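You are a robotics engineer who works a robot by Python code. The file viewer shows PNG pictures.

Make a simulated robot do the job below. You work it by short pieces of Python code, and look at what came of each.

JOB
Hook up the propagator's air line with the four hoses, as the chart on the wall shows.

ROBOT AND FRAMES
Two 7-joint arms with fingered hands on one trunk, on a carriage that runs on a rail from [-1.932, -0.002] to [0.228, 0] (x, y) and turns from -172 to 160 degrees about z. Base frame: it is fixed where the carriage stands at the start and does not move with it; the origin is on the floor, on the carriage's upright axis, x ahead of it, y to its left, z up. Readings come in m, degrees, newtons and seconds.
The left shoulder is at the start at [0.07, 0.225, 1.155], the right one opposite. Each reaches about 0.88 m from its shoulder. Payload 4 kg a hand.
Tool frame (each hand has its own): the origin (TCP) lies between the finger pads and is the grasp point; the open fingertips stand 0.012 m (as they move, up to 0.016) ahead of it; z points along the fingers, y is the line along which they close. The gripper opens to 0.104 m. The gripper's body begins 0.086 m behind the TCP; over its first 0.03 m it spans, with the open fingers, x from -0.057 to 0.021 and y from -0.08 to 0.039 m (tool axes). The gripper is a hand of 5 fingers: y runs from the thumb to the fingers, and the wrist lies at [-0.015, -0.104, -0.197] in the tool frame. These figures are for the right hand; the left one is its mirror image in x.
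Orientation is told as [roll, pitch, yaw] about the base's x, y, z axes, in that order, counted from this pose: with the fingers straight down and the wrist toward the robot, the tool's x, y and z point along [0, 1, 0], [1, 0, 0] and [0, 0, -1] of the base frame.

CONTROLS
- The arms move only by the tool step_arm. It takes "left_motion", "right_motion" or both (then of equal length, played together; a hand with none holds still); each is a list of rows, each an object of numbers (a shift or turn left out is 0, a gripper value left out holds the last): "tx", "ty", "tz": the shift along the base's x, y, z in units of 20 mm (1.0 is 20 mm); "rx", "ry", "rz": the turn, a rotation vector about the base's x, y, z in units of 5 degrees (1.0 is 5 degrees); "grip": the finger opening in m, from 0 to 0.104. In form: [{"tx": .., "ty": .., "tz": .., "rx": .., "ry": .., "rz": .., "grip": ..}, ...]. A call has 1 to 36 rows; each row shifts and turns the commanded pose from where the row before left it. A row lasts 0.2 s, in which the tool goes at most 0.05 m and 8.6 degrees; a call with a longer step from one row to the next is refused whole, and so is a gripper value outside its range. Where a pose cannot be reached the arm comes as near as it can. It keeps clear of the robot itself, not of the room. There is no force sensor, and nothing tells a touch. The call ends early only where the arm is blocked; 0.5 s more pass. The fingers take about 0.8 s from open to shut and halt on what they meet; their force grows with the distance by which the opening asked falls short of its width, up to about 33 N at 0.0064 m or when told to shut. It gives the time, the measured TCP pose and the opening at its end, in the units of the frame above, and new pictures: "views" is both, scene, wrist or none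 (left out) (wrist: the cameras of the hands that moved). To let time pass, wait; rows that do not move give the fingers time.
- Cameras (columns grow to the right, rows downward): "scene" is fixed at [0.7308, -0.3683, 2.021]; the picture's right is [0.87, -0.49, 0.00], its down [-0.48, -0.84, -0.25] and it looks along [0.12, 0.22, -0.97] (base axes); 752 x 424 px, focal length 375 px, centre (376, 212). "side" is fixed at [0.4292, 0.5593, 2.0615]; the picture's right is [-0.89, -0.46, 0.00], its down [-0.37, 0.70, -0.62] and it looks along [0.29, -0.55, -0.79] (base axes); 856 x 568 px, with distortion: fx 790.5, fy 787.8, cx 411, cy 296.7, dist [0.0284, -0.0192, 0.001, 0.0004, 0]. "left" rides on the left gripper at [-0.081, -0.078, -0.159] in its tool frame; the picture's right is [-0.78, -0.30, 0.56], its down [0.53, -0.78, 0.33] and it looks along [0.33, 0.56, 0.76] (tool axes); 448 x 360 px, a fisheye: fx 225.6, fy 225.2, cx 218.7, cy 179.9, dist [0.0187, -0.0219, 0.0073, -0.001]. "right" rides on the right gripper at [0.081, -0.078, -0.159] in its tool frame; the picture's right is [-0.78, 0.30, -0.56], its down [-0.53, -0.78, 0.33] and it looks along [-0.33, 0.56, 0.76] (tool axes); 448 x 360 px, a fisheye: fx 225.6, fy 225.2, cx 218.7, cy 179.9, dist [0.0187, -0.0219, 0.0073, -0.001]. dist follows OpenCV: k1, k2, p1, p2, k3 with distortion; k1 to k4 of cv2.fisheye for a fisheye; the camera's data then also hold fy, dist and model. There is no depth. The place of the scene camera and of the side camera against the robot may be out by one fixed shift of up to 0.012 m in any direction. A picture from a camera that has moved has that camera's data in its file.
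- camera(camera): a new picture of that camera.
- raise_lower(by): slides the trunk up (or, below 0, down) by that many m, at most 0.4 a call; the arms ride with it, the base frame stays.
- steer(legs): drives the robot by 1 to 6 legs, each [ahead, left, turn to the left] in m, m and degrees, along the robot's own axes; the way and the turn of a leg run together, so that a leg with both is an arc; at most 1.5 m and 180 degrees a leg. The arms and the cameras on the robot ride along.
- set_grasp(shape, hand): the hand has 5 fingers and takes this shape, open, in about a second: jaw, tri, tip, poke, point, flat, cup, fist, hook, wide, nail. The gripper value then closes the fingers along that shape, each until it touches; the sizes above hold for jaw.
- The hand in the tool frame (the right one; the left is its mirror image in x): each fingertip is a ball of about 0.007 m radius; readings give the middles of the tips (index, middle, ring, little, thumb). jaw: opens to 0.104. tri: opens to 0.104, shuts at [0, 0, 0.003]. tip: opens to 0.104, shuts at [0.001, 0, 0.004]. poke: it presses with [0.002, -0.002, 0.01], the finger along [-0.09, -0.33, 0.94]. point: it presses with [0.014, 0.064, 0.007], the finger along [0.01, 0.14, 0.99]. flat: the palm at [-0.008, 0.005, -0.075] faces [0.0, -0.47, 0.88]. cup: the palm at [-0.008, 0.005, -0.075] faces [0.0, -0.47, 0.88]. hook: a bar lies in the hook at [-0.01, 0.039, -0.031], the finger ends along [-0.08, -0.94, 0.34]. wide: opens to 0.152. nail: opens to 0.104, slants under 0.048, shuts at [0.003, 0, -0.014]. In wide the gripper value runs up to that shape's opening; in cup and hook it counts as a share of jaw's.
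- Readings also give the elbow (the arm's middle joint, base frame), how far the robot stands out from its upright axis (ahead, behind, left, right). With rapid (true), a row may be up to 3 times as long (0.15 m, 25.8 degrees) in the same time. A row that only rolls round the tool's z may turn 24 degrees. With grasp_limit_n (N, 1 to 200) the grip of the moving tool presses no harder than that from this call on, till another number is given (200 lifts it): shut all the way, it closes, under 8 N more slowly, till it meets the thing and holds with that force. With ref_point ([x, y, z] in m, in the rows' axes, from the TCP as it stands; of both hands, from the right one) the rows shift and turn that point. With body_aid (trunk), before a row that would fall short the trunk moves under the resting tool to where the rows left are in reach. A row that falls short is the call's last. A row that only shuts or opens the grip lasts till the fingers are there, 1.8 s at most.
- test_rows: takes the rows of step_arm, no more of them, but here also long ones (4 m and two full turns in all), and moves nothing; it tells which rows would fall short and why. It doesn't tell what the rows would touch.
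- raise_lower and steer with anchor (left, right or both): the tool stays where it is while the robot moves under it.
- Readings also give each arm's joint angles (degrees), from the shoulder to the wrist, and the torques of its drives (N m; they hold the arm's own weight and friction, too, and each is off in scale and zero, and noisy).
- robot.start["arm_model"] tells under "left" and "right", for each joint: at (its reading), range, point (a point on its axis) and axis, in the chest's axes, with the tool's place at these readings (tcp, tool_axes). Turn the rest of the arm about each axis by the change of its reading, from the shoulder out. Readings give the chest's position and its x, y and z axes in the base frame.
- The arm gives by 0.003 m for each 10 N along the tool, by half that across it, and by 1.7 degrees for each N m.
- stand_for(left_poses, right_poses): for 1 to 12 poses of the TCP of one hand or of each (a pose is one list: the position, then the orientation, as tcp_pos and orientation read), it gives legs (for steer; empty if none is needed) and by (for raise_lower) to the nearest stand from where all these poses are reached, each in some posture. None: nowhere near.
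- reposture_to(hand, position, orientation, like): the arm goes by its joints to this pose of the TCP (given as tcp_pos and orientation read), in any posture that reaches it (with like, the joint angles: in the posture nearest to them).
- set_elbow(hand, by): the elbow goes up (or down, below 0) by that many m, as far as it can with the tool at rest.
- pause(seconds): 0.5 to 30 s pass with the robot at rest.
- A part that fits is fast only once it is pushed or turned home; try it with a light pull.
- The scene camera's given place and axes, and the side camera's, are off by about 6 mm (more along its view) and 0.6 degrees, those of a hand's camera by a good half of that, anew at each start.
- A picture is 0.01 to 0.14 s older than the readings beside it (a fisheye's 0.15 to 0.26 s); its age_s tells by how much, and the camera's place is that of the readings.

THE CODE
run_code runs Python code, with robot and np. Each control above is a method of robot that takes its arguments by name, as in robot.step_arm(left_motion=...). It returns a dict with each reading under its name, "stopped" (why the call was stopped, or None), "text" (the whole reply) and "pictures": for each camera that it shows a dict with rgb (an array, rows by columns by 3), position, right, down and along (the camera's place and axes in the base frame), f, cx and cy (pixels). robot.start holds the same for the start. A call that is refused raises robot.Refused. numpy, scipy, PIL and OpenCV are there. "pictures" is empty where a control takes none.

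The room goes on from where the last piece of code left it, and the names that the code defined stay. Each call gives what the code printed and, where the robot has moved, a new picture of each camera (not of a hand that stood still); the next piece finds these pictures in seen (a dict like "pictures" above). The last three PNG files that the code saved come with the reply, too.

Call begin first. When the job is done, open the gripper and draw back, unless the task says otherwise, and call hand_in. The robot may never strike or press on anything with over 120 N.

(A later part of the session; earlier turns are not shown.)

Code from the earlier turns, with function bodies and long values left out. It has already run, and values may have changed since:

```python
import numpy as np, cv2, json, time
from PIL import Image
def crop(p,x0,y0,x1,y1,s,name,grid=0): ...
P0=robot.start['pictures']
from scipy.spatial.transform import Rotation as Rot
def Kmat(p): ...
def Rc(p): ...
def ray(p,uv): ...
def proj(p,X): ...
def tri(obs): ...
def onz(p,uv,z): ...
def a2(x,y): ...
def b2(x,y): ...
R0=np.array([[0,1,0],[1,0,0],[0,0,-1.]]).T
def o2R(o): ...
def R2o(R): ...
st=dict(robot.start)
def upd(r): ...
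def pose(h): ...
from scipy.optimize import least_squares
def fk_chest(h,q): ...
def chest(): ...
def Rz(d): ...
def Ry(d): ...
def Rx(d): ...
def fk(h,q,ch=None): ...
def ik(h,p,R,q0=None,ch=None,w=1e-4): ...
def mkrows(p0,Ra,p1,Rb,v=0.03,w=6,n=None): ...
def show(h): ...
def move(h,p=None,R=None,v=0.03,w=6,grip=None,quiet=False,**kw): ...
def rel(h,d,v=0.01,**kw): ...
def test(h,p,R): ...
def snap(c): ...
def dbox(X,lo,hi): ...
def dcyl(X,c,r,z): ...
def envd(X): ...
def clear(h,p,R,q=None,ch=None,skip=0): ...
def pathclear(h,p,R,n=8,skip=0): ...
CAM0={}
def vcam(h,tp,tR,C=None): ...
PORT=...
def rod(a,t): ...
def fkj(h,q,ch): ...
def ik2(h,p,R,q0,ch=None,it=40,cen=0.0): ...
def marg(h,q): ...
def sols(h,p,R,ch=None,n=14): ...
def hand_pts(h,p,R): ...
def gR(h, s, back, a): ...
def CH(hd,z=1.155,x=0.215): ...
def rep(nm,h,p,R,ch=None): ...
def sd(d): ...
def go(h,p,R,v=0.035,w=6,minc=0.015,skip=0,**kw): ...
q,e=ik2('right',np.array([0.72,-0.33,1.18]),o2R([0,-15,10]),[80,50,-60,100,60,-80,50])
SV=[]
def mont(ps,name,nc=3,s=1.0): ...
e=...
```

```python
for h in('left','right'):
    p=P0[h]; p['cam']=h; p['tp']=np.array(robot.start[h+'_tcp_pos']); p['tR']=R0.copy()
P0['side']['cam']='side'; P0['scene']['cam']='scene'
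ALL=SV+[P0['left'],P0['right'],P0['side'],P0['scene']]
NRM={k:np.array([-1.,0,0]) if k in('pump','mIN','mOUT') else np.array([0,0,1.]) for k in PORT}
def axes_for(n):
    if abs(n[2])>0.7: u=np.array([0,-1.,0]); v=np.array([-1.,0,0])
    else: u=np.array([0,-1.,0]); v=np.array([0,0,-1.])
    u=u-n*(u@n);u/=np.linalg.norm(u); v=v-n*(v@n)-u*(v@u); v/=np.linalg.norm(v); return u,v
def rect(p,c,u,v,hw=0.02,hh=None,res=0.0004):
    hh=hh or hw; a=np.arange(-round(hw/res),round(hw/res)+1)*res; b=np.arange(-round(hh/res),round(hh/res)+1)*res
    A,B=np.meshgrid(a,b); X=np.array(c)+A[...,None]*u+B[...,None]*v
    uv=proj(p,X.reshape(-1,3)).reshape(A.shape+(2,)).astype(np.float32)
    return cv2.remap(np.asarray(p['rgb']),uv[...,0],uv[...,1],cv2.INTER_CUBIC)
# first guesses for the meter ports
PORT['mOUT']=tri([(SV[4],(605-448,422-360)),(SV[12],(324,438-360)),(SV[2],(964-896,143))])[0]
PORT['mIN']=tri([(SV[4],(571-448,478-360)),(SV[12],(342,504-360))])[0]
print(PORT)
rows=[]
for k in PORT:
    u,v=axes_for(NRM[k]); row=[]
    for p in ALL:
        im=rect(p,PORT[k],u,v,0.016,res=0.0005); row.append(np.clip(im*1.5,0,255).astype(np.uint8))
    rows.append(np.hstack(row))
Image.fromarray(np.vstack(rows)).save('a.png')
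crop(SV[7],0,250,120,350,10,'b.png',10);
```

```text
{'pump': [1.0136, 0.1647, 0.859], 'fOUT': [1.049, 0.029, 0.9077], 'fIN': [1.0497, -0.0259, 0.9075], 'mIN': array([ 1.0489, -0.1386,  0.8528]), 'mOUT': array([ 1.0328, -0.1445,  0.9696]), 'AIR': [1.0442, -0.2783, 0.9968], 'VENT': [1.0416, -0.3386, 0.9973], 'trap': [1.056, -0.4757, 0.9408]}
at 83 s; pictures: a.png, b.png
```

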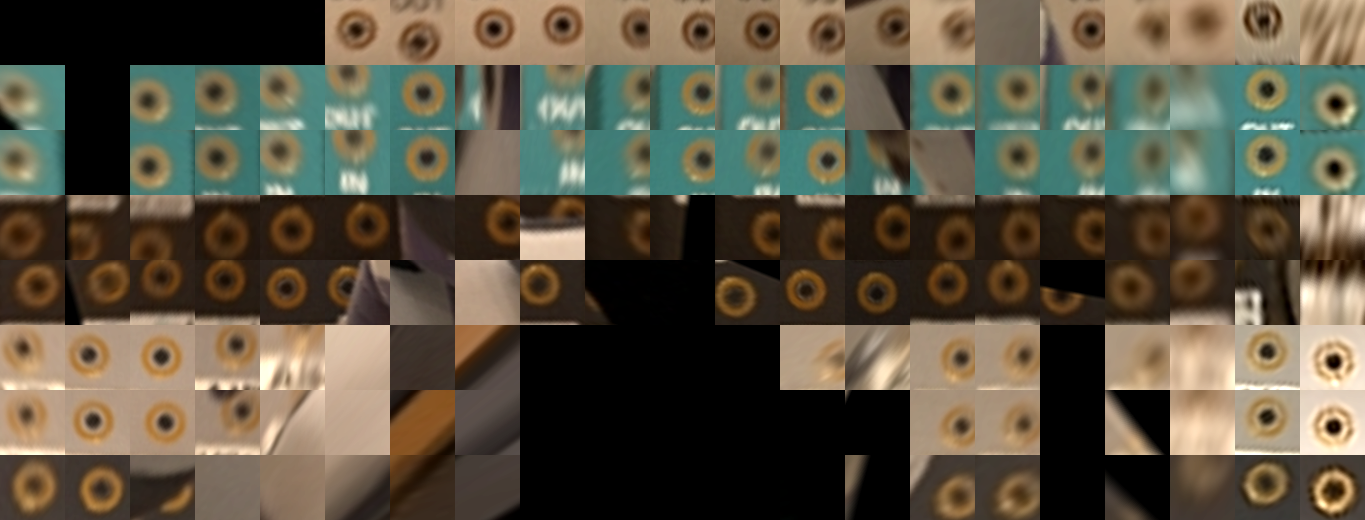

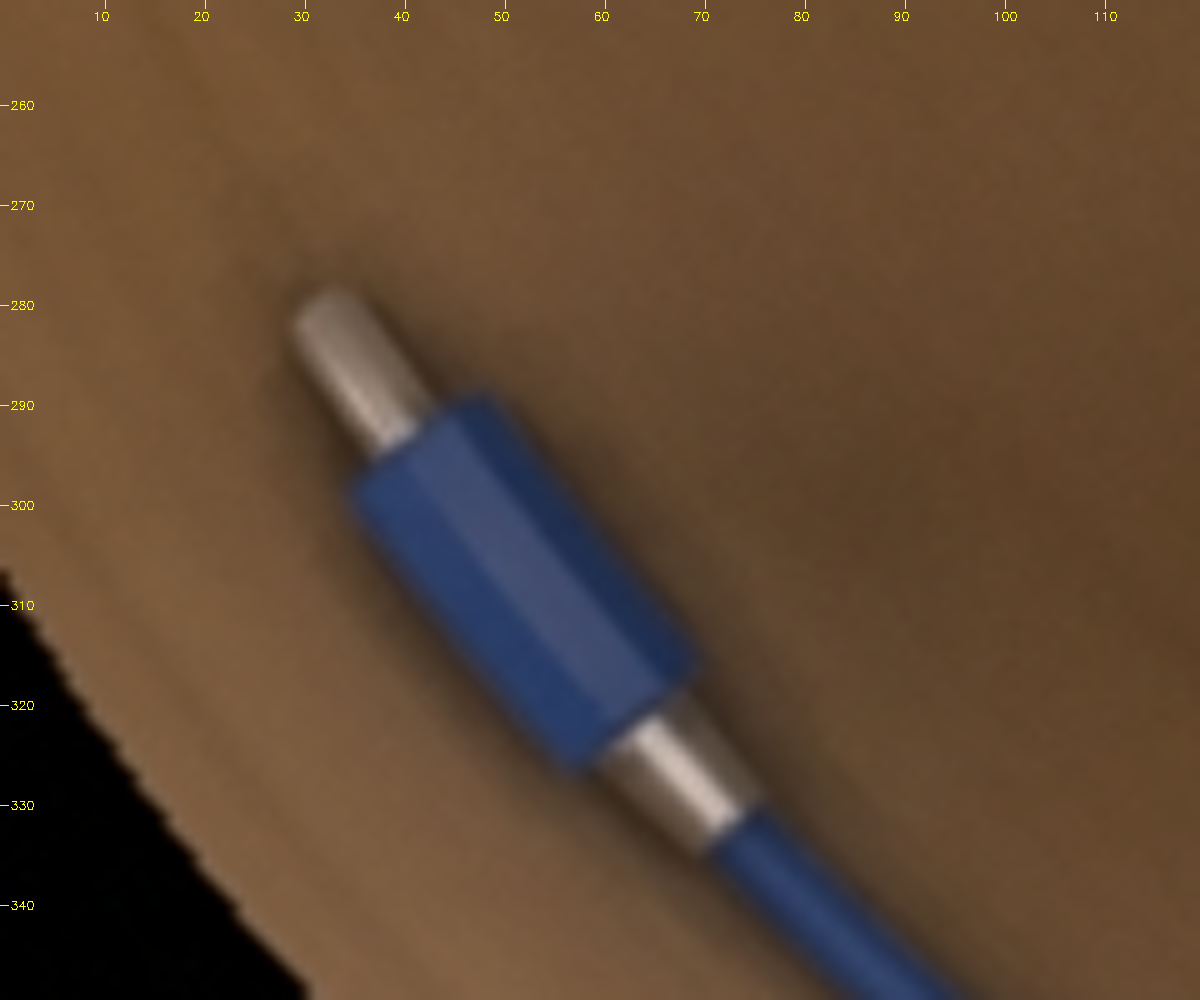

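```python
def orange(im):
    f=im.astype(np.float32); return (f[...,0]-f[...,2])/(f[...,0]+f[...,2]+40)
def handmask_hit(p,uv):
    if p['cam'] not in('left','right'): return False
    x,y=uv
    if np.hypot(x-218.7,y-179.9)>228: return True
    if p['cam']=='left': x=437.4-x
    poly=np.array([(226,165),(262,140),(296,132),(350,165),(400,215),(448,208),(448,360),(345,360),(302,260),(245,288),(185,300),(182,280),(228,250),(245,222),(238,210),(245,185)],np.float32)
    return cv2.pointPolygonTest(poly,(float(x),float(y)),True)>-7
def ringfit(p,k,c=None,srch=0.016,r0=0.0072,r1=0.0102):
    c=np.array(PORT[k] if c is None else c,float); n=NRM[k]; u,v=axes_for(n); res=0.0004
    w=p['position']-c; cs=(w@n)/np.linalg.norm(w); uv=proj(p,c); H,W=p['rgb'].shape[:2]
    if cs<0.3 or not(6<uv[0]<W-6 and 6<uv[1]<H-6): return None
    hw=0.0132; I=orange(rect(p,c,u,v,hw+srch,res=res))
    a=np.arange(-33,34)*res; A,B=np.meshgrid(a,a); rr=np.hypot(A,B)
    T=(np.clip((rr-r0)/res+.5,0,1)*np.clip((r1-rr)/res+.5,0,1)).astype(np.float32)
    J=np.stack([proj(p,c+u*1e-3)-uv,proj(p,c+v*1e-3)-uv],1)/1e-3
    C=np.linalg.inv(J)@np.linalg.inv(J).T*(1.0**2)/res**2
    g=np.arange(-20,21); G=np.stack(np.meshgrid(g,g),-1); Kk=np.exp(-.5*np.einsum('...i,ij,...j',G,np.linalg.inv(C),G)); Kk/=Kk.sum()
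    T=cv2.filter2D(T,-1,Kk.astype(np.float32),borderType=cv2.BORDER_CONSTANT)
    M=((rr<hw)&(rr>0.0062)).astype(np.float32)
    N=np.nan_to_num(cv2.matchTemplate(I,T,cv2.TM_CCOEFF_NORMED,mask=M),nan=-1,posinf=-1,neginf=-1); j,i=np.unravel_index(N.argmax(),N.shape)
    if min(i,j)<1 or max(i,j)>N.shape[0]-2: return None
    sub=lambda a,b,c:(a-c)/(2*(a-2*b+c))
    di=i+sub(*N[j,i-1:i+2])-(N.shape[1]-1)/2; dj=j+sub(*N[j-1:j+2,i])-(N.shape[0]-1)/2
    X=c+u*di*res+v*dj*res; uv=proj(p,X)
    if handmask_hit(p,uv) or not(6<uv[0]<W-6 and 6<uv[1]<H-6): return None
    return uv,float(N[j,i])
OBS=[]
for i,p in enumerate(ALL):
    s=''
    for k in PORT:
        o=ringfit(p,k)
        if o and o[1]>0.7: OBS.append((i,k,o[0])); s+=' %s:%.2f'%(k,o[1])
    print(i,p['cam'],s)
def corr_cam(p,dp,dr):
    q=dict(p); A=Rc(p)@Rot.from_rotvec(dr).as_matrix().T; q.update(position=p['position']+dp,right=A[0],down=A[1],along=A[2]); return q
def BA(ALL,OBS,PT,sp=0.0013,sr=0.2,spx=0.3):
    keys=list(PT); nI=len(ALL)
    def unpack(x):
        C={h:(CAM0[h][0]+x[6*j:6*j+3],CAM0[h][1]@Rot.from_rotvec(x[6*j+3:6*j+6]).as_matrix().T) for j,h in enumerate(('left','right'))}
        D=x[12:12+6*nI].reshape(-1,6); X=dict(zip(keys,x[12+6*nI:].reshape(-1,3))); cams=[]
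        for p,d in zip(ALL,D):
            if p['cam'] in C: c=vcam(p['cam'],p['tp']+d[:3],Rot.from_rotvec(d[3:]).as_matrix()@p['tR'],C)
            else: c=corr_cam(p,d[:3],d[3:])
            cams.append(c)
        return C,D,X,cams
    by={}
    for i,k,uv in OBS: by.setdefault(i,[]).append((k,uv))
    def f(x):
        C,D,X,cams=unpack(x); r=[]
        for i,l in by.items(): r.append(((np.atleast_2d(proj(cams[i],[X[k] for k,_ in l]))-np.array([u for _,u in l]))/spx).ravel())
        r=np.concatenate(r); r=np.sign(r)*np.sqrt(2*4*(np.sqrt(1+r*r/4)-1))
        pr=[x[:12]/np.tile([.004]*3+[.008]*3,2)]
        for p,d in zip(ALL,D): pr.append(d/(np.array([sp]*3+[np.radians(sr)]*3) if p['cam'] in C else np.array([.012]*3+[.012]*3)))
        return np.concatenate([r]+pr)
    x0=np.r_[np.zeros(12+6*nI),np.array([PT[k] for k in keys],float).ravel()]
    s=least_squares(f,x0,x_scale=1e-3,max_nfev=25); C,D,X,cams=unpack(s.x)
    res=np.array([proj(cams[i],X[k])-uv for i,k,uv in OBS]); cov=np.sqrt(np.diag(np.linalg.pinv(s.jac.T@s.jac)))
    return C,D,X,cams,res,s.x,cov
t0=time.time(); C,Dd,X,cams,res,xx,cov=BA(ALL,OBS,PORT); print(time.time()-t0,'rms',res.std(0),np.abs(res).max())
print(xx[:12]*1000,cov[:12]*1000); print(np.round(Dd*[1000,1000,1000,57.3,57.3,57.3],2)); print(X,cov[-24:]*1000)
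```

```text
0 right  mOUT:0.83 AIR:0.93 VENT:0.92 trap:0.86
1 right  AIR:0.94 VENT:0.94 trap:0.89
2 right  fOUT:0.93 fIN:0.94 mIN:0.76 mOUT:0.90 AIR:0.96 VENT:0.96
3 right  fOUT:0.94 fIN:0.94 mIN:0.81 mOUT:0.90 AIR:0.96
4 right  fOUT:0.92 fIN:0.92 mIN:0.88 mOUT:0.90 AIR:0.88
5 right  pump:0.91 fOUT:0.93 fIN:0.95 mIN:0.89
6 right  pump:0.92 fOUT:0.95 fIN:0.94
7 right  pump:0.93 mIN:0.81
8 right  pump:0.91 mOUT:0.87
9 left  pump:0.91 fOUT:0.91 fIN:0.87
10 left  pump:0.86 fOUT:0.93 fIN:0.93
11 left  pump:0.89 fOUT:0.91 fIN:0.92 mIN:0.80 mOUT:0.86
12 left  pump:0.89 fOUT:0.93 fIN:0.93 mIN:0.85 mOUT:0.88
13 left  pump:0.89 mIN:0.88 mOUT:0.89
14 left  pump:0.87 mIN:0.78 mOUT:0.91 AIR:0.93 VENT:0.93 trap:0.85
15 left  fOUT:0.92 fIN:0.93 mOUT:0.89 AIR:0.93 VENT:0.93 trap:0.79
16 left  pump:0.90 fOUT:0.91 fIN:0.90 mIN:0.79
17 left  pump:0.82 fOUT:0.74 fIN:0.78
18 right  pump:0.89 AIR:0.75 VENT:0.77
19 side  pump:0.83 fOUT:0.93 fIN:0.94 mIN:0.74 AIR:0.95 VENT:0.95 trap:0.77
20 scene  fOUT:0.97 fIN:0.97 AIR:0.93 VENT:0.94
3.259983777999878 rms [0.0774 0.0787] 0.43047676841371185
[ 0.8267 -0.6821 -1.0358  1.4536 -1.7918 -4.4468 -3.7268  2.7069  3.6028  4.5508  2.4458  1.7423] [2.0314 1.8228 2.0301 3.3497 2.5445 2.3367 2.0256 1.7972 2.0237 3.1352 2.4208 2.3242]
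[[ -0.56   0.79   0.59   0.03  -0.04   0.12]
 [ -0.1   -0.62  -1.11  -0.04   0.04  -0.02]
 [  0.11   0.68   0.28   0.07   0.07  -0.06]
 [ -0.17   0.09   0.77  -0.01   0.06   0.03]
 [ -0.18  -0.29  -0.51  -0.03  -0.01  -0.01]
 [  0.3   -0.7   -0.33  -0.09  -0.    -0.03]
 [ -0.21   0.1   -0.13   0.04   0.    -0.04]
 [  0.81   0.73   0.21   0.05  -0.02   0.06]
 [  0.49  -0.23  -0.33   0.04   0.03  -0.02]
 [ -0.13   0.23   0.08  -0.02  -0.     0.03]
 [  0.03   0.62   0.12  -0.02   0.     0.05]
 [  0.2   -0.47   0.78  -0.06  -0.08  -0.02]
 [ -0.66  -0.56  -0.22   0.01   0.06  -0.11]
 [  0.33  -0.35  -0.23   0.09  -0.02  -0.06]
 [  0.25   0.49  -0.38   0.04  -0.02   0.09]
 [ -0.06   0.62   0.3   -0.04  -0.02   0.1 ]
 [  0.11  -0.54  -0.09   0.01   0.01  -0.06]
 [ -0.27  -0.01  -0.02  -0.06   0.04   0.04]
 [ -0.25  -0.44   0.3   -0.04  -0.03  -0.03]
 [ -2.24 -11.49  -9.31  -0.08  -0.04   0.07]
 [ -1.92  -1.09   1.34   0.06   0.    -0.26]]
{'pump': array([1.0097, 0.1565, 0.8625]), 'fOUT': array([1.0439, 0.0239, 0.9144]), 'fIN': array([ 1.0441, -0.03  ,  0.9143]), 'mIN': array([ 1.0403, -0.1427,  0.8585]), 'mOUT': array([ 1.0404, -0.1429,  0.967 ]), 'AIR': array([ 1.0394, -0.2806,  1.0013]), 'VENT': array([ 1.0369, -0.3407,  1.001 ]), 'trap': array([ 1.0522, -0.4783,  0.9415])} [2.2684 2.2311 2.2766 2.2073 2.1742 2.1306 2.1853 2.1699 2.1148 2.2441 2.219  2.1825 2.1023 2.1738 2.0584 2.0936 2.2313 2.0961 2.1437 2.2513 2.1389 2.497
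 2.4428 2.4967]
at 83 s; pictures: none, as the robot has not moved
```

```python
PORT.update(X); CAM=C
def tryposes(h,L):
    for p,R in L:
        try: go(h,p,R); SV.append(snap(h))
        except Exception as e: print(p,str(e)[:300])
n0=len(SV)
tryposes('left',[([0.88,0.13,1.0],gR('left',[1,0,0],[0,.7,.7],35)),([0.93,0.14,0.93],gR('left',[1,0,0],[0,.5,.85],30)),([0.9,0.15,1.1],o2R([0,-30,-20])),([0.98,0.1,1.12],gR('left',[0.2,0,-1],[-1,0.3,0],35))])
go('left',[0.68,0.36,1.15],o2R([0,-15,0]))
tryposes('right',[([0.8,-0.25,1.08],o2R([0,-15,-10])),([0.88,-0.15,1.0],gR('right',[1,0,0],[0,-.7,.7],35)),([0.92,-0.1,0.93],gR('right',[1,0,0],[0,-.5,.85],30)),([0.88,-0.2,1.12],o2R([0,-30,20])),([0.98,-0.3,1.2],gR('right',[0.2,0,-1],[-1,-0.3,0],35))])
mont(SV[n0:],'a.png')
```

```text
left [0.8806 0.13   0.9986] [-35.3, 45.1, 89.7] open 0.104 q [58.8, 23.5, -38.7, 95.2, 39.6, -103.7, 153.3] elb [0.5644, 0.3541, 1.001] chest [0.2158, 0.0009, 1.1547]
   err mm [ 0.6  0.  -1.4] deg [-0.1  -0.21 -0.09]
left [0.9322 0.1372 0.9317] [-29.8, 30.4, 89.9] open 0.104 q [63.3, 18.0, -48.8, 76.0, 32.0, -99.1, 141.9] elb [0.5815, 0.3172, 1.0207] chest [0.2157, 0.001, 1.1547]
   err mm [ 2.2 -2.8  1.7] deg [ 0.07  0.17 -0.2 ]
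left [0.8978 0.1512 1.0976] [0.0, -29.9, -20.0] open 0.104 q [82.1, 47.5, -68.8, 102.2, 47.5, -50.9, 42.6] elb [0.5256, 0.4643, 1.1324] chest [0.2158, 0.0008, 1.1549]
   err mm [-2.2  1.2 -2.4] deg [0.03 0.09 0.  ]
left [0.9797 0.0998 1.1204] [65.9, 2.9, -106.9] open 0.104 q [84.9, 34.2, -68.8, 70.7, 110.3, -42.4, -109.1] elb [0.5765, 0.4043, 1.1376] chest [0.2156, 0.0004, 1.1568]
   err mm [-0.3 -0.2  0.4] deg [-0.39  0.04 -0.2 ]
left [0.6799 0.3595 1.1508] [-0.2, -14.9, -0.3] open 0.104 q [97.9, 88.1, -65.0, 128.0, 77.5, -75.6, 40.7] elb [0.3107, 0.5651, 1.172] chest [0.2164, 0.0008, 1.1593]
   err mm [-0.1 -0.5  0.8] deg [-0.19  0.1  -0.35]
right [ 0.803  -0.2468  1.0848] [0.2, -14.9, -10.2] open 0.0971 q [73.7, 52.6, -53.8, 118.0, 43.1, -92.9, 60.5] elb [0.5021, -0.4863, 1.1128] chest [0.2163, -0.0003, 1.1629]
   err mm [3.  3.2 4.8] deg [ 0.21  0.06 -0.15]
right [ 0.8801 -0.1518  0.9945] [34.4, 44.9, -90.2] open 0.0971 q [55.9, 25.0, -34.1, 96.3, 38.7, -105.1, 149.4] elb [0.5546, -0.3597, 0.9929] chest [0.2167, 0.0009, 1.1558]
   err mm [ 0.1 -1.8 -5.5] deg [-0.1   0.42  0.22]
right [ 0.9183 -0.1016  0.9336] [30.4, 30.2, -89.9] open 0.0971 q [62.1, 15.3, -48.6, 78.9, 29.1, -102.3, 145.3] elb [0.5859, -0.299, 1.0125] chest [0.2171, 0.0013, 1.1542]
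   err mm [-1.7 -1.6  3.6] deg [-0.27 -0.35 -0.1 ]
right [ 0.8827 -0.2003  1.1181] [-0.2, -30.0, 19.8] open 0.0971 q [79.3, 54.7, -62.0, 105.2, 53.8, -51.8, 35.8] elb [0.4959, -0.4896, 1.1272] chest [0.2169, 0.0011, 1.1561]
   err mm [ 2.7 -0.3 -1.9] deg [-0.16 -0.06 -0.3 ]
right [ 0.9783 -0.3001  1.2008] [-65.6, 3.4, 106.8] open 0.0971 q [87.5, 41.1, -48.7, 50.7, 113.1, -71.8, -125.9] elb [0.5527, -0.4351, 1.1619] chest [0.2168, 0.001, 1.1561]
   err mm [-1.7 -0.1  0.8] deg [-0.17  0.19  0.09]
at 130 s; pictures: scene, right, left, side, a.png
```

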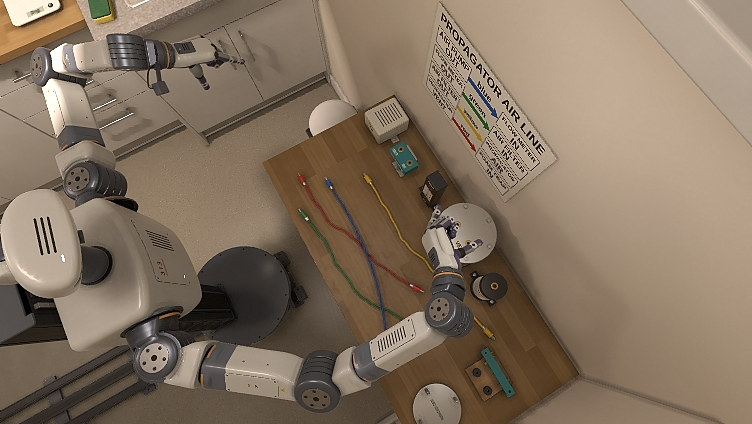

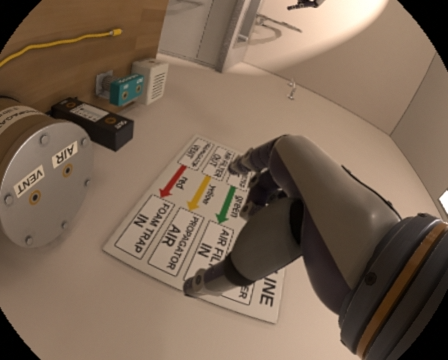

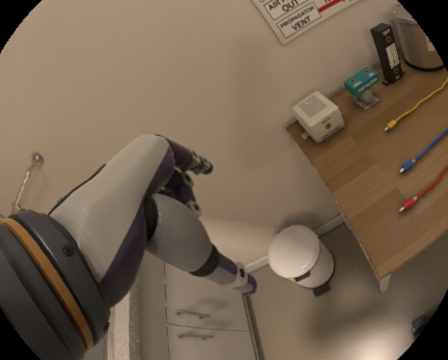

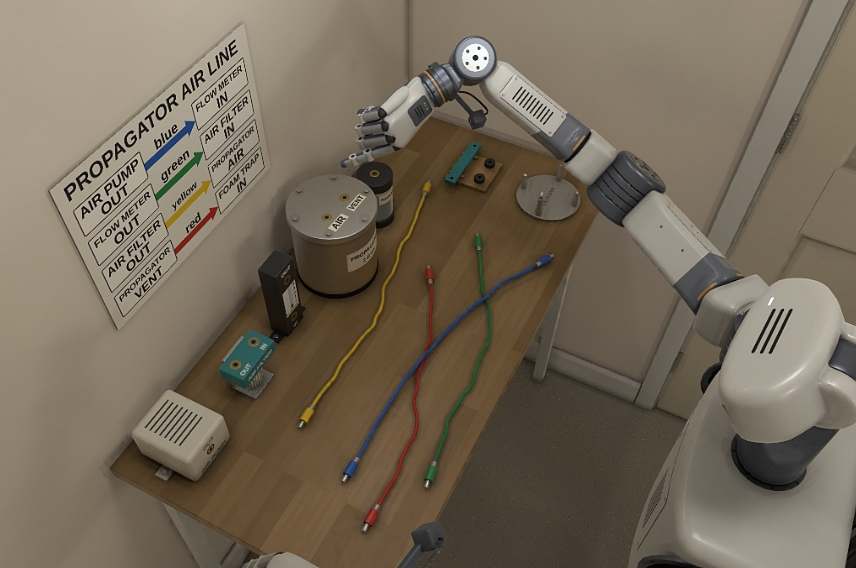

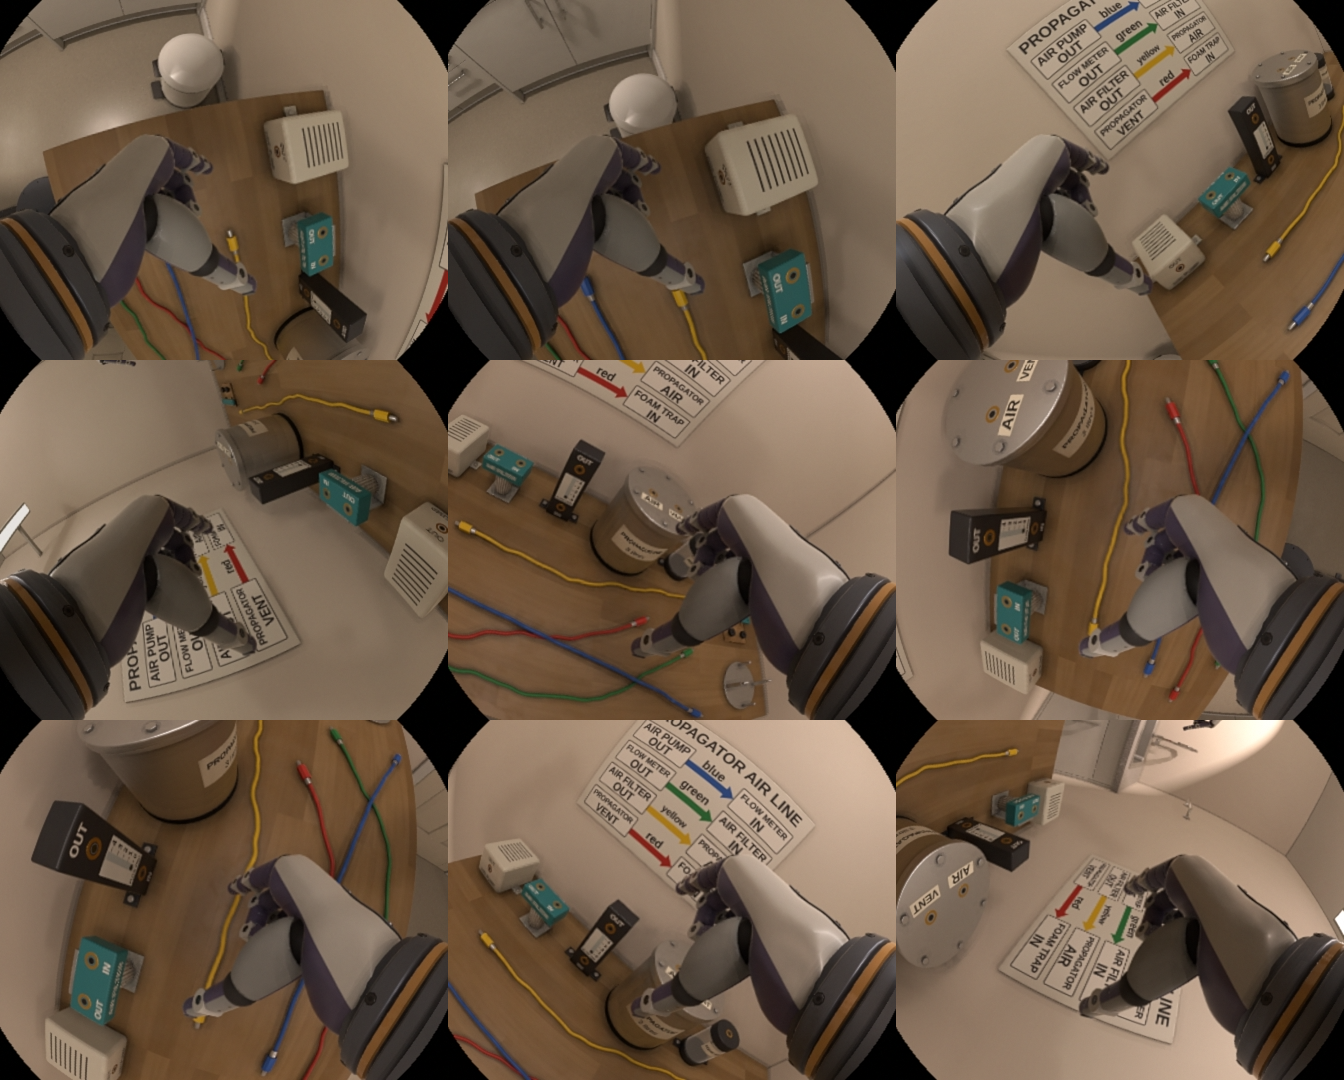

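```python
ALL=SV+[P0['left'],P0['right'],P0['side'],P0['scene']]
def cal(p):
    q=dict(p)
    if p['cam'] in('left','right'): q.update(vcam(p['cam'],p['tp'],p['tR'])); 
    else: q.update({k:FIX[p['cam']][k] for k in('position','right','down','along')})
    return q
FIX={'side':cams[-2],'scene':cams[-1]}
OBS=[]
for i,p in enumerate(ALL):
    for k in PORT:
        o=ringfit(cal(p),k,srch=0.008)
        if o and o[1]>0.72: OBS.append((i,k,o[0]))
C,Dd,X,cams,res,xx,cov=BA(ALL,OBS,PORT,sp=0.0006,sr=0.12,spx=0.15); print(len(OBS),'rms',res.std(0),np.abs(res).max())
print(xx[:12]*1000,cov[:12]*1000); print(np.round(Dd*[1000,1000,1000,57.3,57.3,57.3],2)[15:]); print(X,cov[-24:]*1000)
PORT.update(X); CAM=C; FIX={'side':cams[-2],'scene':cams[-1]}
CS=[dict(p,**{k:c[k] for k in('position','right','down','along')}) for p,c in zip(ALL,cams)]
def gridim(im,c,u,v,res,step=0.01):
    im=np.clip(im*1.4,0,255).astype(np.uint8).copy(); H,W=im.shape[:2]; n=int(round(step/res))
    for x in range((W//2)%n,W,n):
        for y in range((H//2)%n,H,n): cv2.circle(im,(x,y),1,(255,255,255) if (x,y)!=(W//2,H//2) else (0,255,255),-1)
    return im
U,V=np.array([0,-1.,0]),np.array([-1.,0,0])
c=np.array([0.795,0.068,0.831])
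mont([gridim(rect(CS[i],c,U,V,0.05,0.025,0.0002),c,U,V,0.0002) for i in(7,8,11,16,-2,23)],'a.png',2)
```

```text
133 rms [0.1097 0.0926] 0.6465255356881983
[ 1.0293 -1.1234  0.5706  1.9356 -3.0739 -4.4946 -3.3998  2.4566  4.7147  5.7819  0.4306  2.8329] [0.4215 0.4568 0.5489 1.2917 1.1446 1.0227 0.3365 0.3871 0.5323 1.0752 0.9431 0.9911]
[[  0.05   0.52   0.29  -0.04  -0.06   0.1 ]
 [  0.49  -0.39  -0.2    0.03   0.01  -0.03]
 [  1.09  -0.16   0.27   0.02  -0.13   0.01]
 [ -0.85   0.03   0.06   0.01   0.01  -0.1 ]
 [  0.36   0.57   0.32  -0.01   0.04   0.15]
 [ -0.13   0.43   0.42   0.06  -0.02  -0.01]
 [ -0.71  -0.38   0.62   0.03   0.07  -0.07]
 [ -0.83  -0.06   1.17   0.     0.09   0.1 ]
 [  0.32  -0.79  -0.01  -0.07   0.03   0.09]
 [ -0.13  -0.12  -0.11   0.13  -0.02  -0.02]
 [ -0.23   0.46   0.02   0.17   0.    -0.09]
 [ -0.13   0.01   0.02  -0.06   0.03   0.05]
 [ -0.09  -0.15   0.28   0.    -0.09   0.02]
 [ -6.95 -12.05 -12.45  -0.06  -0.24   0.1 ]
 [ -2.73   0.31  -0.6   -0.    -0.03  -0.33]]
{'pump': array([1.0098, 0.1563, 0.8604]), 'fOUT': array([1.044 , 0.0236, 0.9124]), 'fIN': array([ 1.0442, -0.0303,  0.9123]), 'mIN': array([ 1.0405, -0.1431,  0.8567]), 'mOUT': array([ 1.0404, -0.1431,  0.9652]), 'AIR': array([ 1.0391, -0.2807,  0.9999]), 'VENT': array([ 1.0366, -0.3408,  0.9997]), 'trap': array([ 1.052 , -0.4785,  0.9403])} [0.4074 0.2567 0.5088 0.3598 0.2222 0.4369 0.3515 0.2239 0.4313 0.3904 0.2511 0.4689 0.3497 0.2373 0.4267 0.4124 0.2752 0.46   0.4611 0.3015 0.4907 0.7237
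 0.5158 0.7338]
at 130 s; pictures: a.png
```

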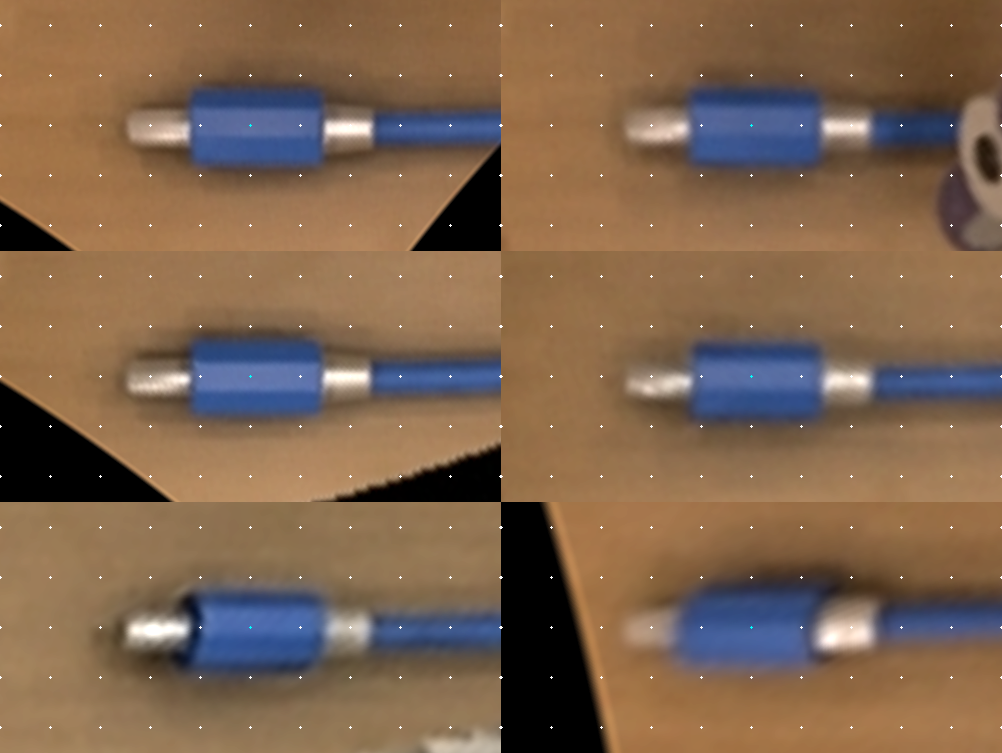

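```python
def hp(im,s=8):
    g=im.astype(np.float32).mean(2); return cv2.GaussianBlur(g,(0,0),1.5)-cv2.GaussianBlur(g,(0,0),s)
def ncc(a,b): a=a-a.mean();b=b-b.mean(); return (a*b).sum()/np.sqrt((a*a).sum()*(b*b).sum()+1e-9)
for cxy,pairs in [((0.9,0.12),[(7,12),(8,10),(5,-2)]),((0.86,-0.08),[(5,12),(4,13),(4,16)])]:
    for i,j in pairs:
        zs=np.arange(0.812,0.836,0.0005); sc=[ncc(hp(rect(CS[i],[*cxy,z],U,V,0.04,0.025,0.0005)),hp(rect(CS[j],[*cxy,z],U,V,0.04,0.025,0.0005))) for z in zs]
        print(cxy,i,j,round(zs[np.argmax(sc)],4),round(max(sc),2))
ims=[]
for c,ids in [([1.05,0.156,0.892],(6,10,18)),([1.055,-0.143,0.992],(2,14,22))]:
    for i in ids: ims.append(gridim(rect(CS[i],c,U,V,0.065,0.065,0.0003),c,U,V,0.0003))
mont(ims,'a.png',3)
ims=[]
for c,ids in [([1.044,-0.003,0.9123],(6,12,18)),([1.038,-0.31,0.9998],(1,2,-2))]:
    for i in ids: ims.append(gridim(rect(CS[i],c,U,V,0.11,0.11,0.0005),c,U,V,0.0005,0.02))
mont(ims,'b.png',3)
```

```text
(0.9, 0.12) 7 12 0.821 0.12
(0.9, 0.12) 8 10 0.8215 0.75
(0.9, 0.12) 5 -2 0.8125 0.11
(0.86, -0.08) 5 12 0.818 0.03
(0.86, -0.08) 4 13 0.828 0.05
(0.86, -0.08) 4 16 0.8245 0.06
at 130 s; pictures: a.png, b.png
```

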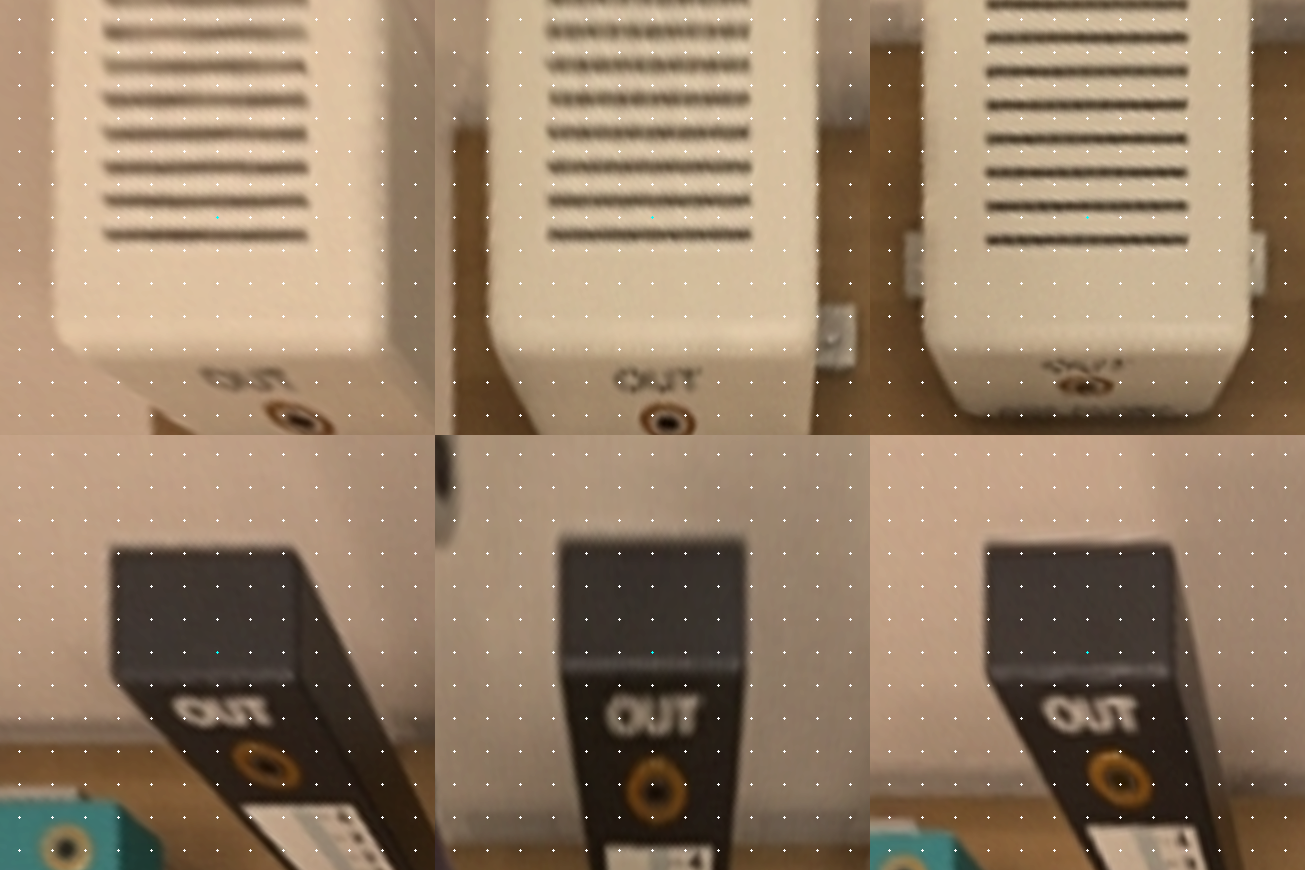

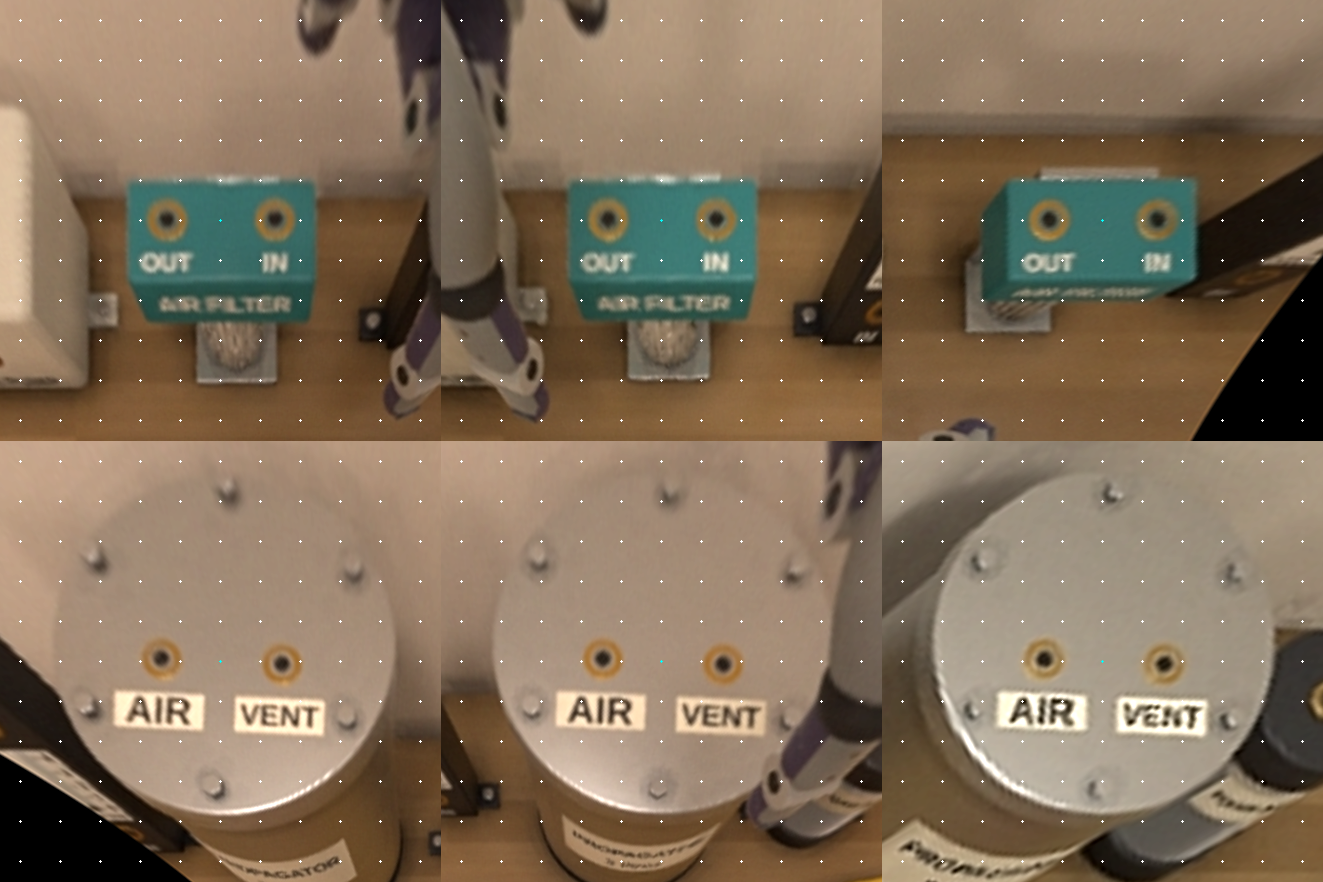

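```python
TZ=0.8228
def envd(X):
    return {'table':dbox(X,(0.63,-0.84,0),(1.17,0.25,TZ)),'wall':1.15-X[:,0],'rwall':X[:,1]+0.83,
    'pump':dbox(X,(1.0098,0.106,0),(1.135,0.206,0.893)),'filter':dbox(X,(1.014,-0.05,0),(1.07,0.044,0.9125)),'meter':dbox(X,(1.0404,-0.17,0),(1.082,-0.116,1.004)),
    'prop':dcyl(X,(1.049,-0.311),0.087,1.001),'trap':dcyl(X,(1.052,-0.4785),0.04,0.9405),'capper':dbox(X,(0.88,-0.8,0),(1.03,-0.63,0.9)),'disc':dcyl(X,(0.75,-0.68),0.085,0.9)}
def fine(h,p,R,tol=0.0009,n=3,v=0.01):
    for i in range(n):
        p1,Rb=pose(h)
        if np.linalg.norm(p1-p)<tol and np.linalg.norm(Rot.from_matrix(Rb@R.T).as_rotvec(degrees=True))<0.7: break
        r=move(h,p,R,v=v,quiet=True)
        if r['stopped']: break
    p1,Rb=pose(h); print('fine',h,p1,'err',np.round((p1-p)*1000,1),np.round(Rot.from_matrix(Rb@R.T).as_rotvec(degrees=True),1),'q',st[h+'_joint angles'])
def csnap(c): return cal(snap(c))
def grip(h,g,lim=None,n=2):
    kw={'grasp_limit_n':lim} if lim else {}
    r=upd(robot.step_arm(**{h+'_motion':[{'grip':g}]+[{}]*n},**kw)); print(h,'opening',st[h+'_opening'],'tips',st[h+'_fingertips'][0],st[h+'_fingertips'][1],st[h+'_fingertips'][4]); return r
go('right',[0.72,-0.3,1.12],o2R([0,-15,10]))
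r=upd(robot.steer(legs=[[0,0,25]])); print(st['robot x, y, heading']); show('left'); show('right')
def pickpose(h,c,s,a,back=(0,0,1),dz=0.001):
    R=gR(h,s,back,a); return np.array(c)+[0,0,dz]-R@np.array([0,0,0.003]),R
cb=np.array([0.7945,0.0665,0.830]); sb=np.array([0,1.,0])
pp,Rp=pickpose('right',cb-sb*0.002,sb,30)
go('right',pp+[0,0,0.12],Rp,grip=0.036); go('right',pp+[0,0,0.035],Rp,v=0.02)
```

```text
right [ 0.7227 -0.3009  1.1192] [0.3, -14.6, 9.9] open 0.0971 q [82.9, 78.7, -56.5, 125.8, 73.1, -71.0, 38.9] elb [0.3669, -0.5543, 1.1599] chest [0.2165, -0.001, 1.1575]
   err mm [ 2.7 -0.9 -0.8] deg [ 0.22  0.44 -0.02]
[0.2172, -0.0008, 25.4]
left [0.4834 0.5226 1.1499] [-0.3, -14.9, 24.7] open 0.104 q [95.4, 88.0, -62.3, 128.0, 77.5, -75.8, 40.8] elb [0.0627, 0.5542, 1.1699] chest [0.2167, -0.0014, 1.1575]
right [ 0.8022 -0.0574  1.1199] [0.2, -14.7, 35.0] open 0.0971 q [82.9, 78.7, -56.6, 125.8, 73.1, -71.0, 38.9] elb [0.5912, -0.4362, 1.1593] chest [0.2167, -0.0014, 1.1575]
right [0.7944 0.0643 0.9512] [29.9, -0.1, -0.1] open 0.0356 q [61.8, 60.6, -66.0, 124.8, 40.6, -69.3, 101.1] elb [0.6481, -0.3623, 1.0795] chest [0.2155, -0.0001, 1.1589]
   err mm [-0.1  1.3 -2.4] deg [-0.1 -0.1 -0.1]
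right [0.7961 0.0586 0.8692] [29.9, 0.3, 0.0] open 0.0358 q [53.0, 60.2, -70.5, 120.8, 29.1, -60.3, 105.0] elb [0.6361, -0.3673, 1.0527] chest [0.2155, -0.0003, 1.1585]
   err mm [ 1.6 -4.4  0.6] deg [-0.1  0.3  0. ]
at 143 s; pictures: scene, right, left, side
```

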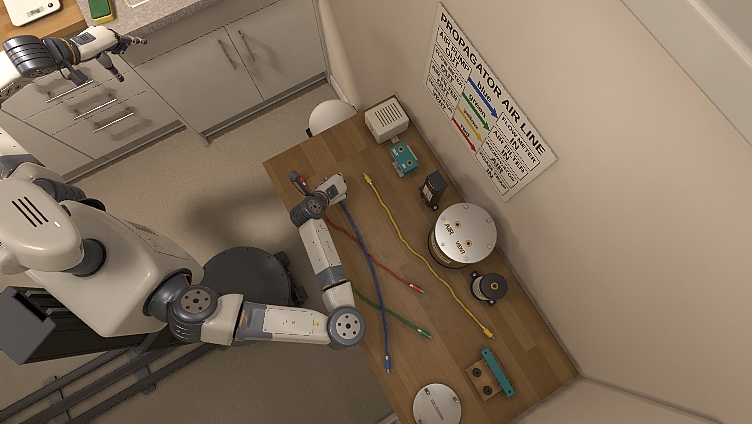

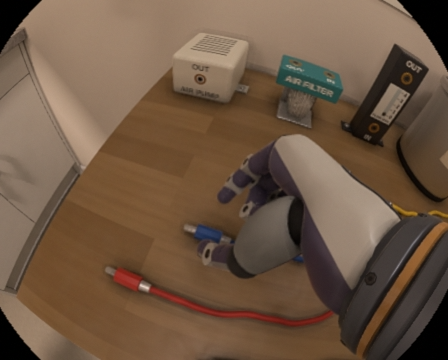

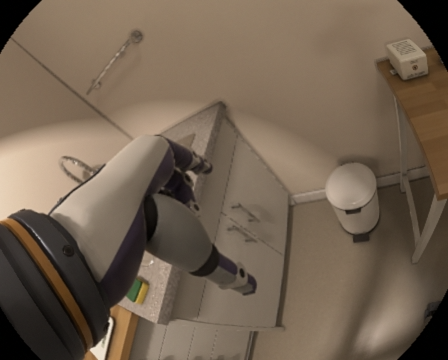

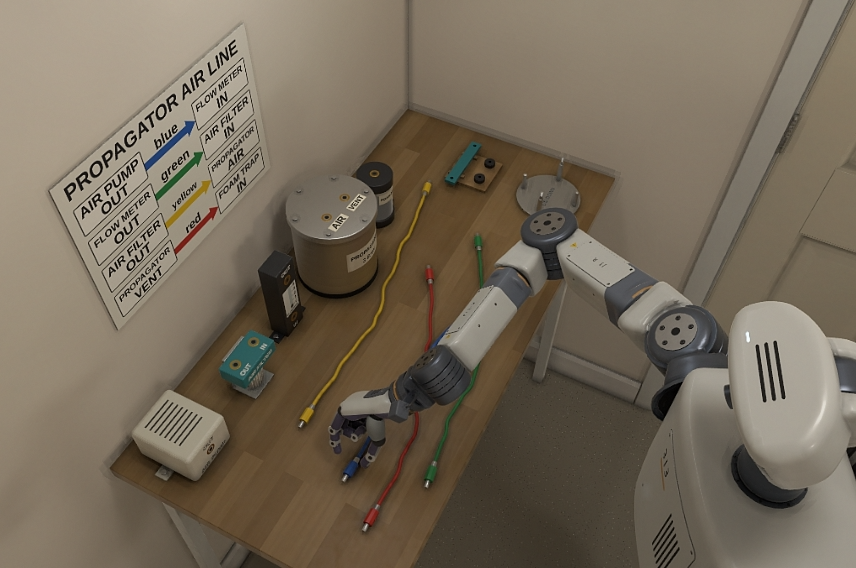

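```python
def body_pts(h,p=None,R=None,q=None):
    if p is None: p,R=pose(h); q=st[h+'_joint angles']
    X,r=hand_pts(h,p,R); P=fkj(h,np.array(q,float),chest())[2]
    A=np.vstack([np.linspace(P[1],P[3],6),np.linspace(P[3],P[5],7)]); return np.vstack([X,A]),np.r_[r,np.full(13,0.06)]
def gap(a,b): return float((np.linalg.norm(a[0][:,None]-b[0][None],axis=2)-a[1][:,None]-b[1][None]).min())
OTH={'left':'right','right':'left'}
def findview(h,tg,cp,others=None,N=1500,sp=0.02,zmin=0.87,seed=0,mg=0.04):
    rg_=np.random.default_rng(seed); tg=np.array(tg,float); cp=np.array(cp,float); c0,M=CAM[h]; cand=[]
    others=others or [body_pts(OTH[h])]; p0,Ra=pose(h)
    for i in range(N):
        c=cp+rg_.normal(0,sp,3); uv=np.array([rg_.uniform(50,260),rg_.uniform(50,310)])
        if h=='left': uv[0]=437-uv[0]
        if any(handmask_hit({'cam':h},uv+d) for d in([0,0],[25,0],[-25,0],[0,25],[0,-25])): continue
        dt=ray(vcam(h,np.zeros(3),np.eye(3)),uv)[1]; dw=(tg-c)/np.linalg.norm(tg-c)
        Rn=o2R([0,-25,0]); R=Rot.align_vectors([dw],[Rn@dt])[0].as_matrix()@Rn; R=Rot.from_rotvec(dw*rg_.normal(0,0.5)).as_matrix()@R
        p=c-R@c0; cl=clear(h,p,R)[0]; X,r=hand_pts(h,p,R)
        if cl<0.03 or (X[:,2]-r).min()<zmin or min(gap((X,r),o) for o in others)<mg: continue
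        cand.append((np.linalg.norm(c-cp)*30+np.linalg.norm(Rot.from_matrix(R@Rn.T).as_rotvec())*0.7,p,R,c,uv))
    cand.sort(key=lambda t:t[0])
    for s,p,R,c,uv in cand[:150]:
        q,e=ik2(h,p,R,st[h+'_joint angles'],cen=0.3)
        if e<1e-3 and marg(h,q)>10 and q[3]>25 and min(gap(body_pts(h,p,R,q),o) for o in others)>mg and clear(h,p,R,q)[0]>0.02:
            print('view',h,p,np.round(R2o(R)),'cam',c,'uv',np.round(uv),'q',np.round(q)); return p,R
    print('no view',len(cand)); return None
def drawplug(p,c,s,im,x0,y0,sc,col=(0,255,0)):
    s=np.array(s,float)/np.linalg.norm(s); w=c-p['position']; n=np.cross(s,w); n/=np.linalg.norm(n)
    for a0,a1,r in((0.013,0.026,0.0035),(-0.013,0.013,0.0074),(-0.023,-0.013,0.0042)):
        P=proj(p,[c+s*a0+n*r,c+s*a1+n*r,c+s*a1-n*r,c+s*a0-n*r]); P=(P-[x0,y0]+.5)*sc-.5
        cv2.polylines(im,[np.round(P*16).astype(np.int32)],True,col,1,cv2.LINE_AA,4)
def zoom(p,X,half=0.05,size=500,plug=None,pts=(),gain=1.4,tips=None):
    X=np.array(X,float); uv=proj(p,X); r=int(np.ceil(half/np.linalg.norm(X-p['position'])*p['f'])); sc=size/(2*r)
    x0,y0=int(uv[0])-r,int(uv[1])-r
    A=np.array([[sc,0,(-x0+.5)*sc-.5],[0,sc,(-y0+.5)*sc-.5]]); im=cv2.warpAffine(np.asarray(p['rgb']),A,(size,size),flags=cv2.INTER_CUBIC)
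    im=np.clip(im*gain,0,255).astype(np.uint8).copy()
    if plug is not None: drawplug(p,np.array(plug[0]),plug[1],im,x0,y0,sc)
    for Y in pts:
        u=(proj(p,Y)-[x0,y0]+.5)*sc-.5; cv2.drawMarker(im,(int(round(u[0])),int(round(u[1]))),(0,255,255),cv2.MARKER_CROSS,9,1)
    cv2.putText(im,'%s x0=%d y0=%d s=%.2f'%(p['cam'],x0,y0,sc),(4,14),0,0.45,(255,255,255),1)
    return im
def tipsW(h,which=(0,4)):
    p,R=pose(h); return [p+R@np.array(st[h+'_fingertips'][i]) for i in which]
v=findview('left',cb,[0.78,0.30,0.93])
go('left',[0.68,0.42,1.08],o2R([0,-20,0]))
go('left',*v)
fine('right',pp+[0,0,0.012],Rp)
L,Rr,Sd=csnap('left'),csnap('right'),csnap('side')
mont([zoom(p,cb+[0,0,0.02],0.07,600,(cb,sb),tipsW('right')) for p in(L,Rr,Sd)],'a.png',2)
```

```text
no view 11
left [0.6805 0.4198 1.0796] [0.0, -19.8, 0.0] open 0.104 q [84.3, 58.9, -70.4, 113.8, 63.3, -55.6, 35.3] elb [0.2349, 0.57, 1.1476] chest [0.2154, -0.0001, 1.1594]
   err mm [ 0.5 -0.2 -0.4] deg [0.  0.2 0. ]
Traceback (most recent call last):
  File "code17", line 45, in <module>
    go('left',*v)
    ~~^^^^^^^^^^^
TypeError: Value after * must be an iterable, not NoneType
at 145 s; pictures: scene, left, side
```

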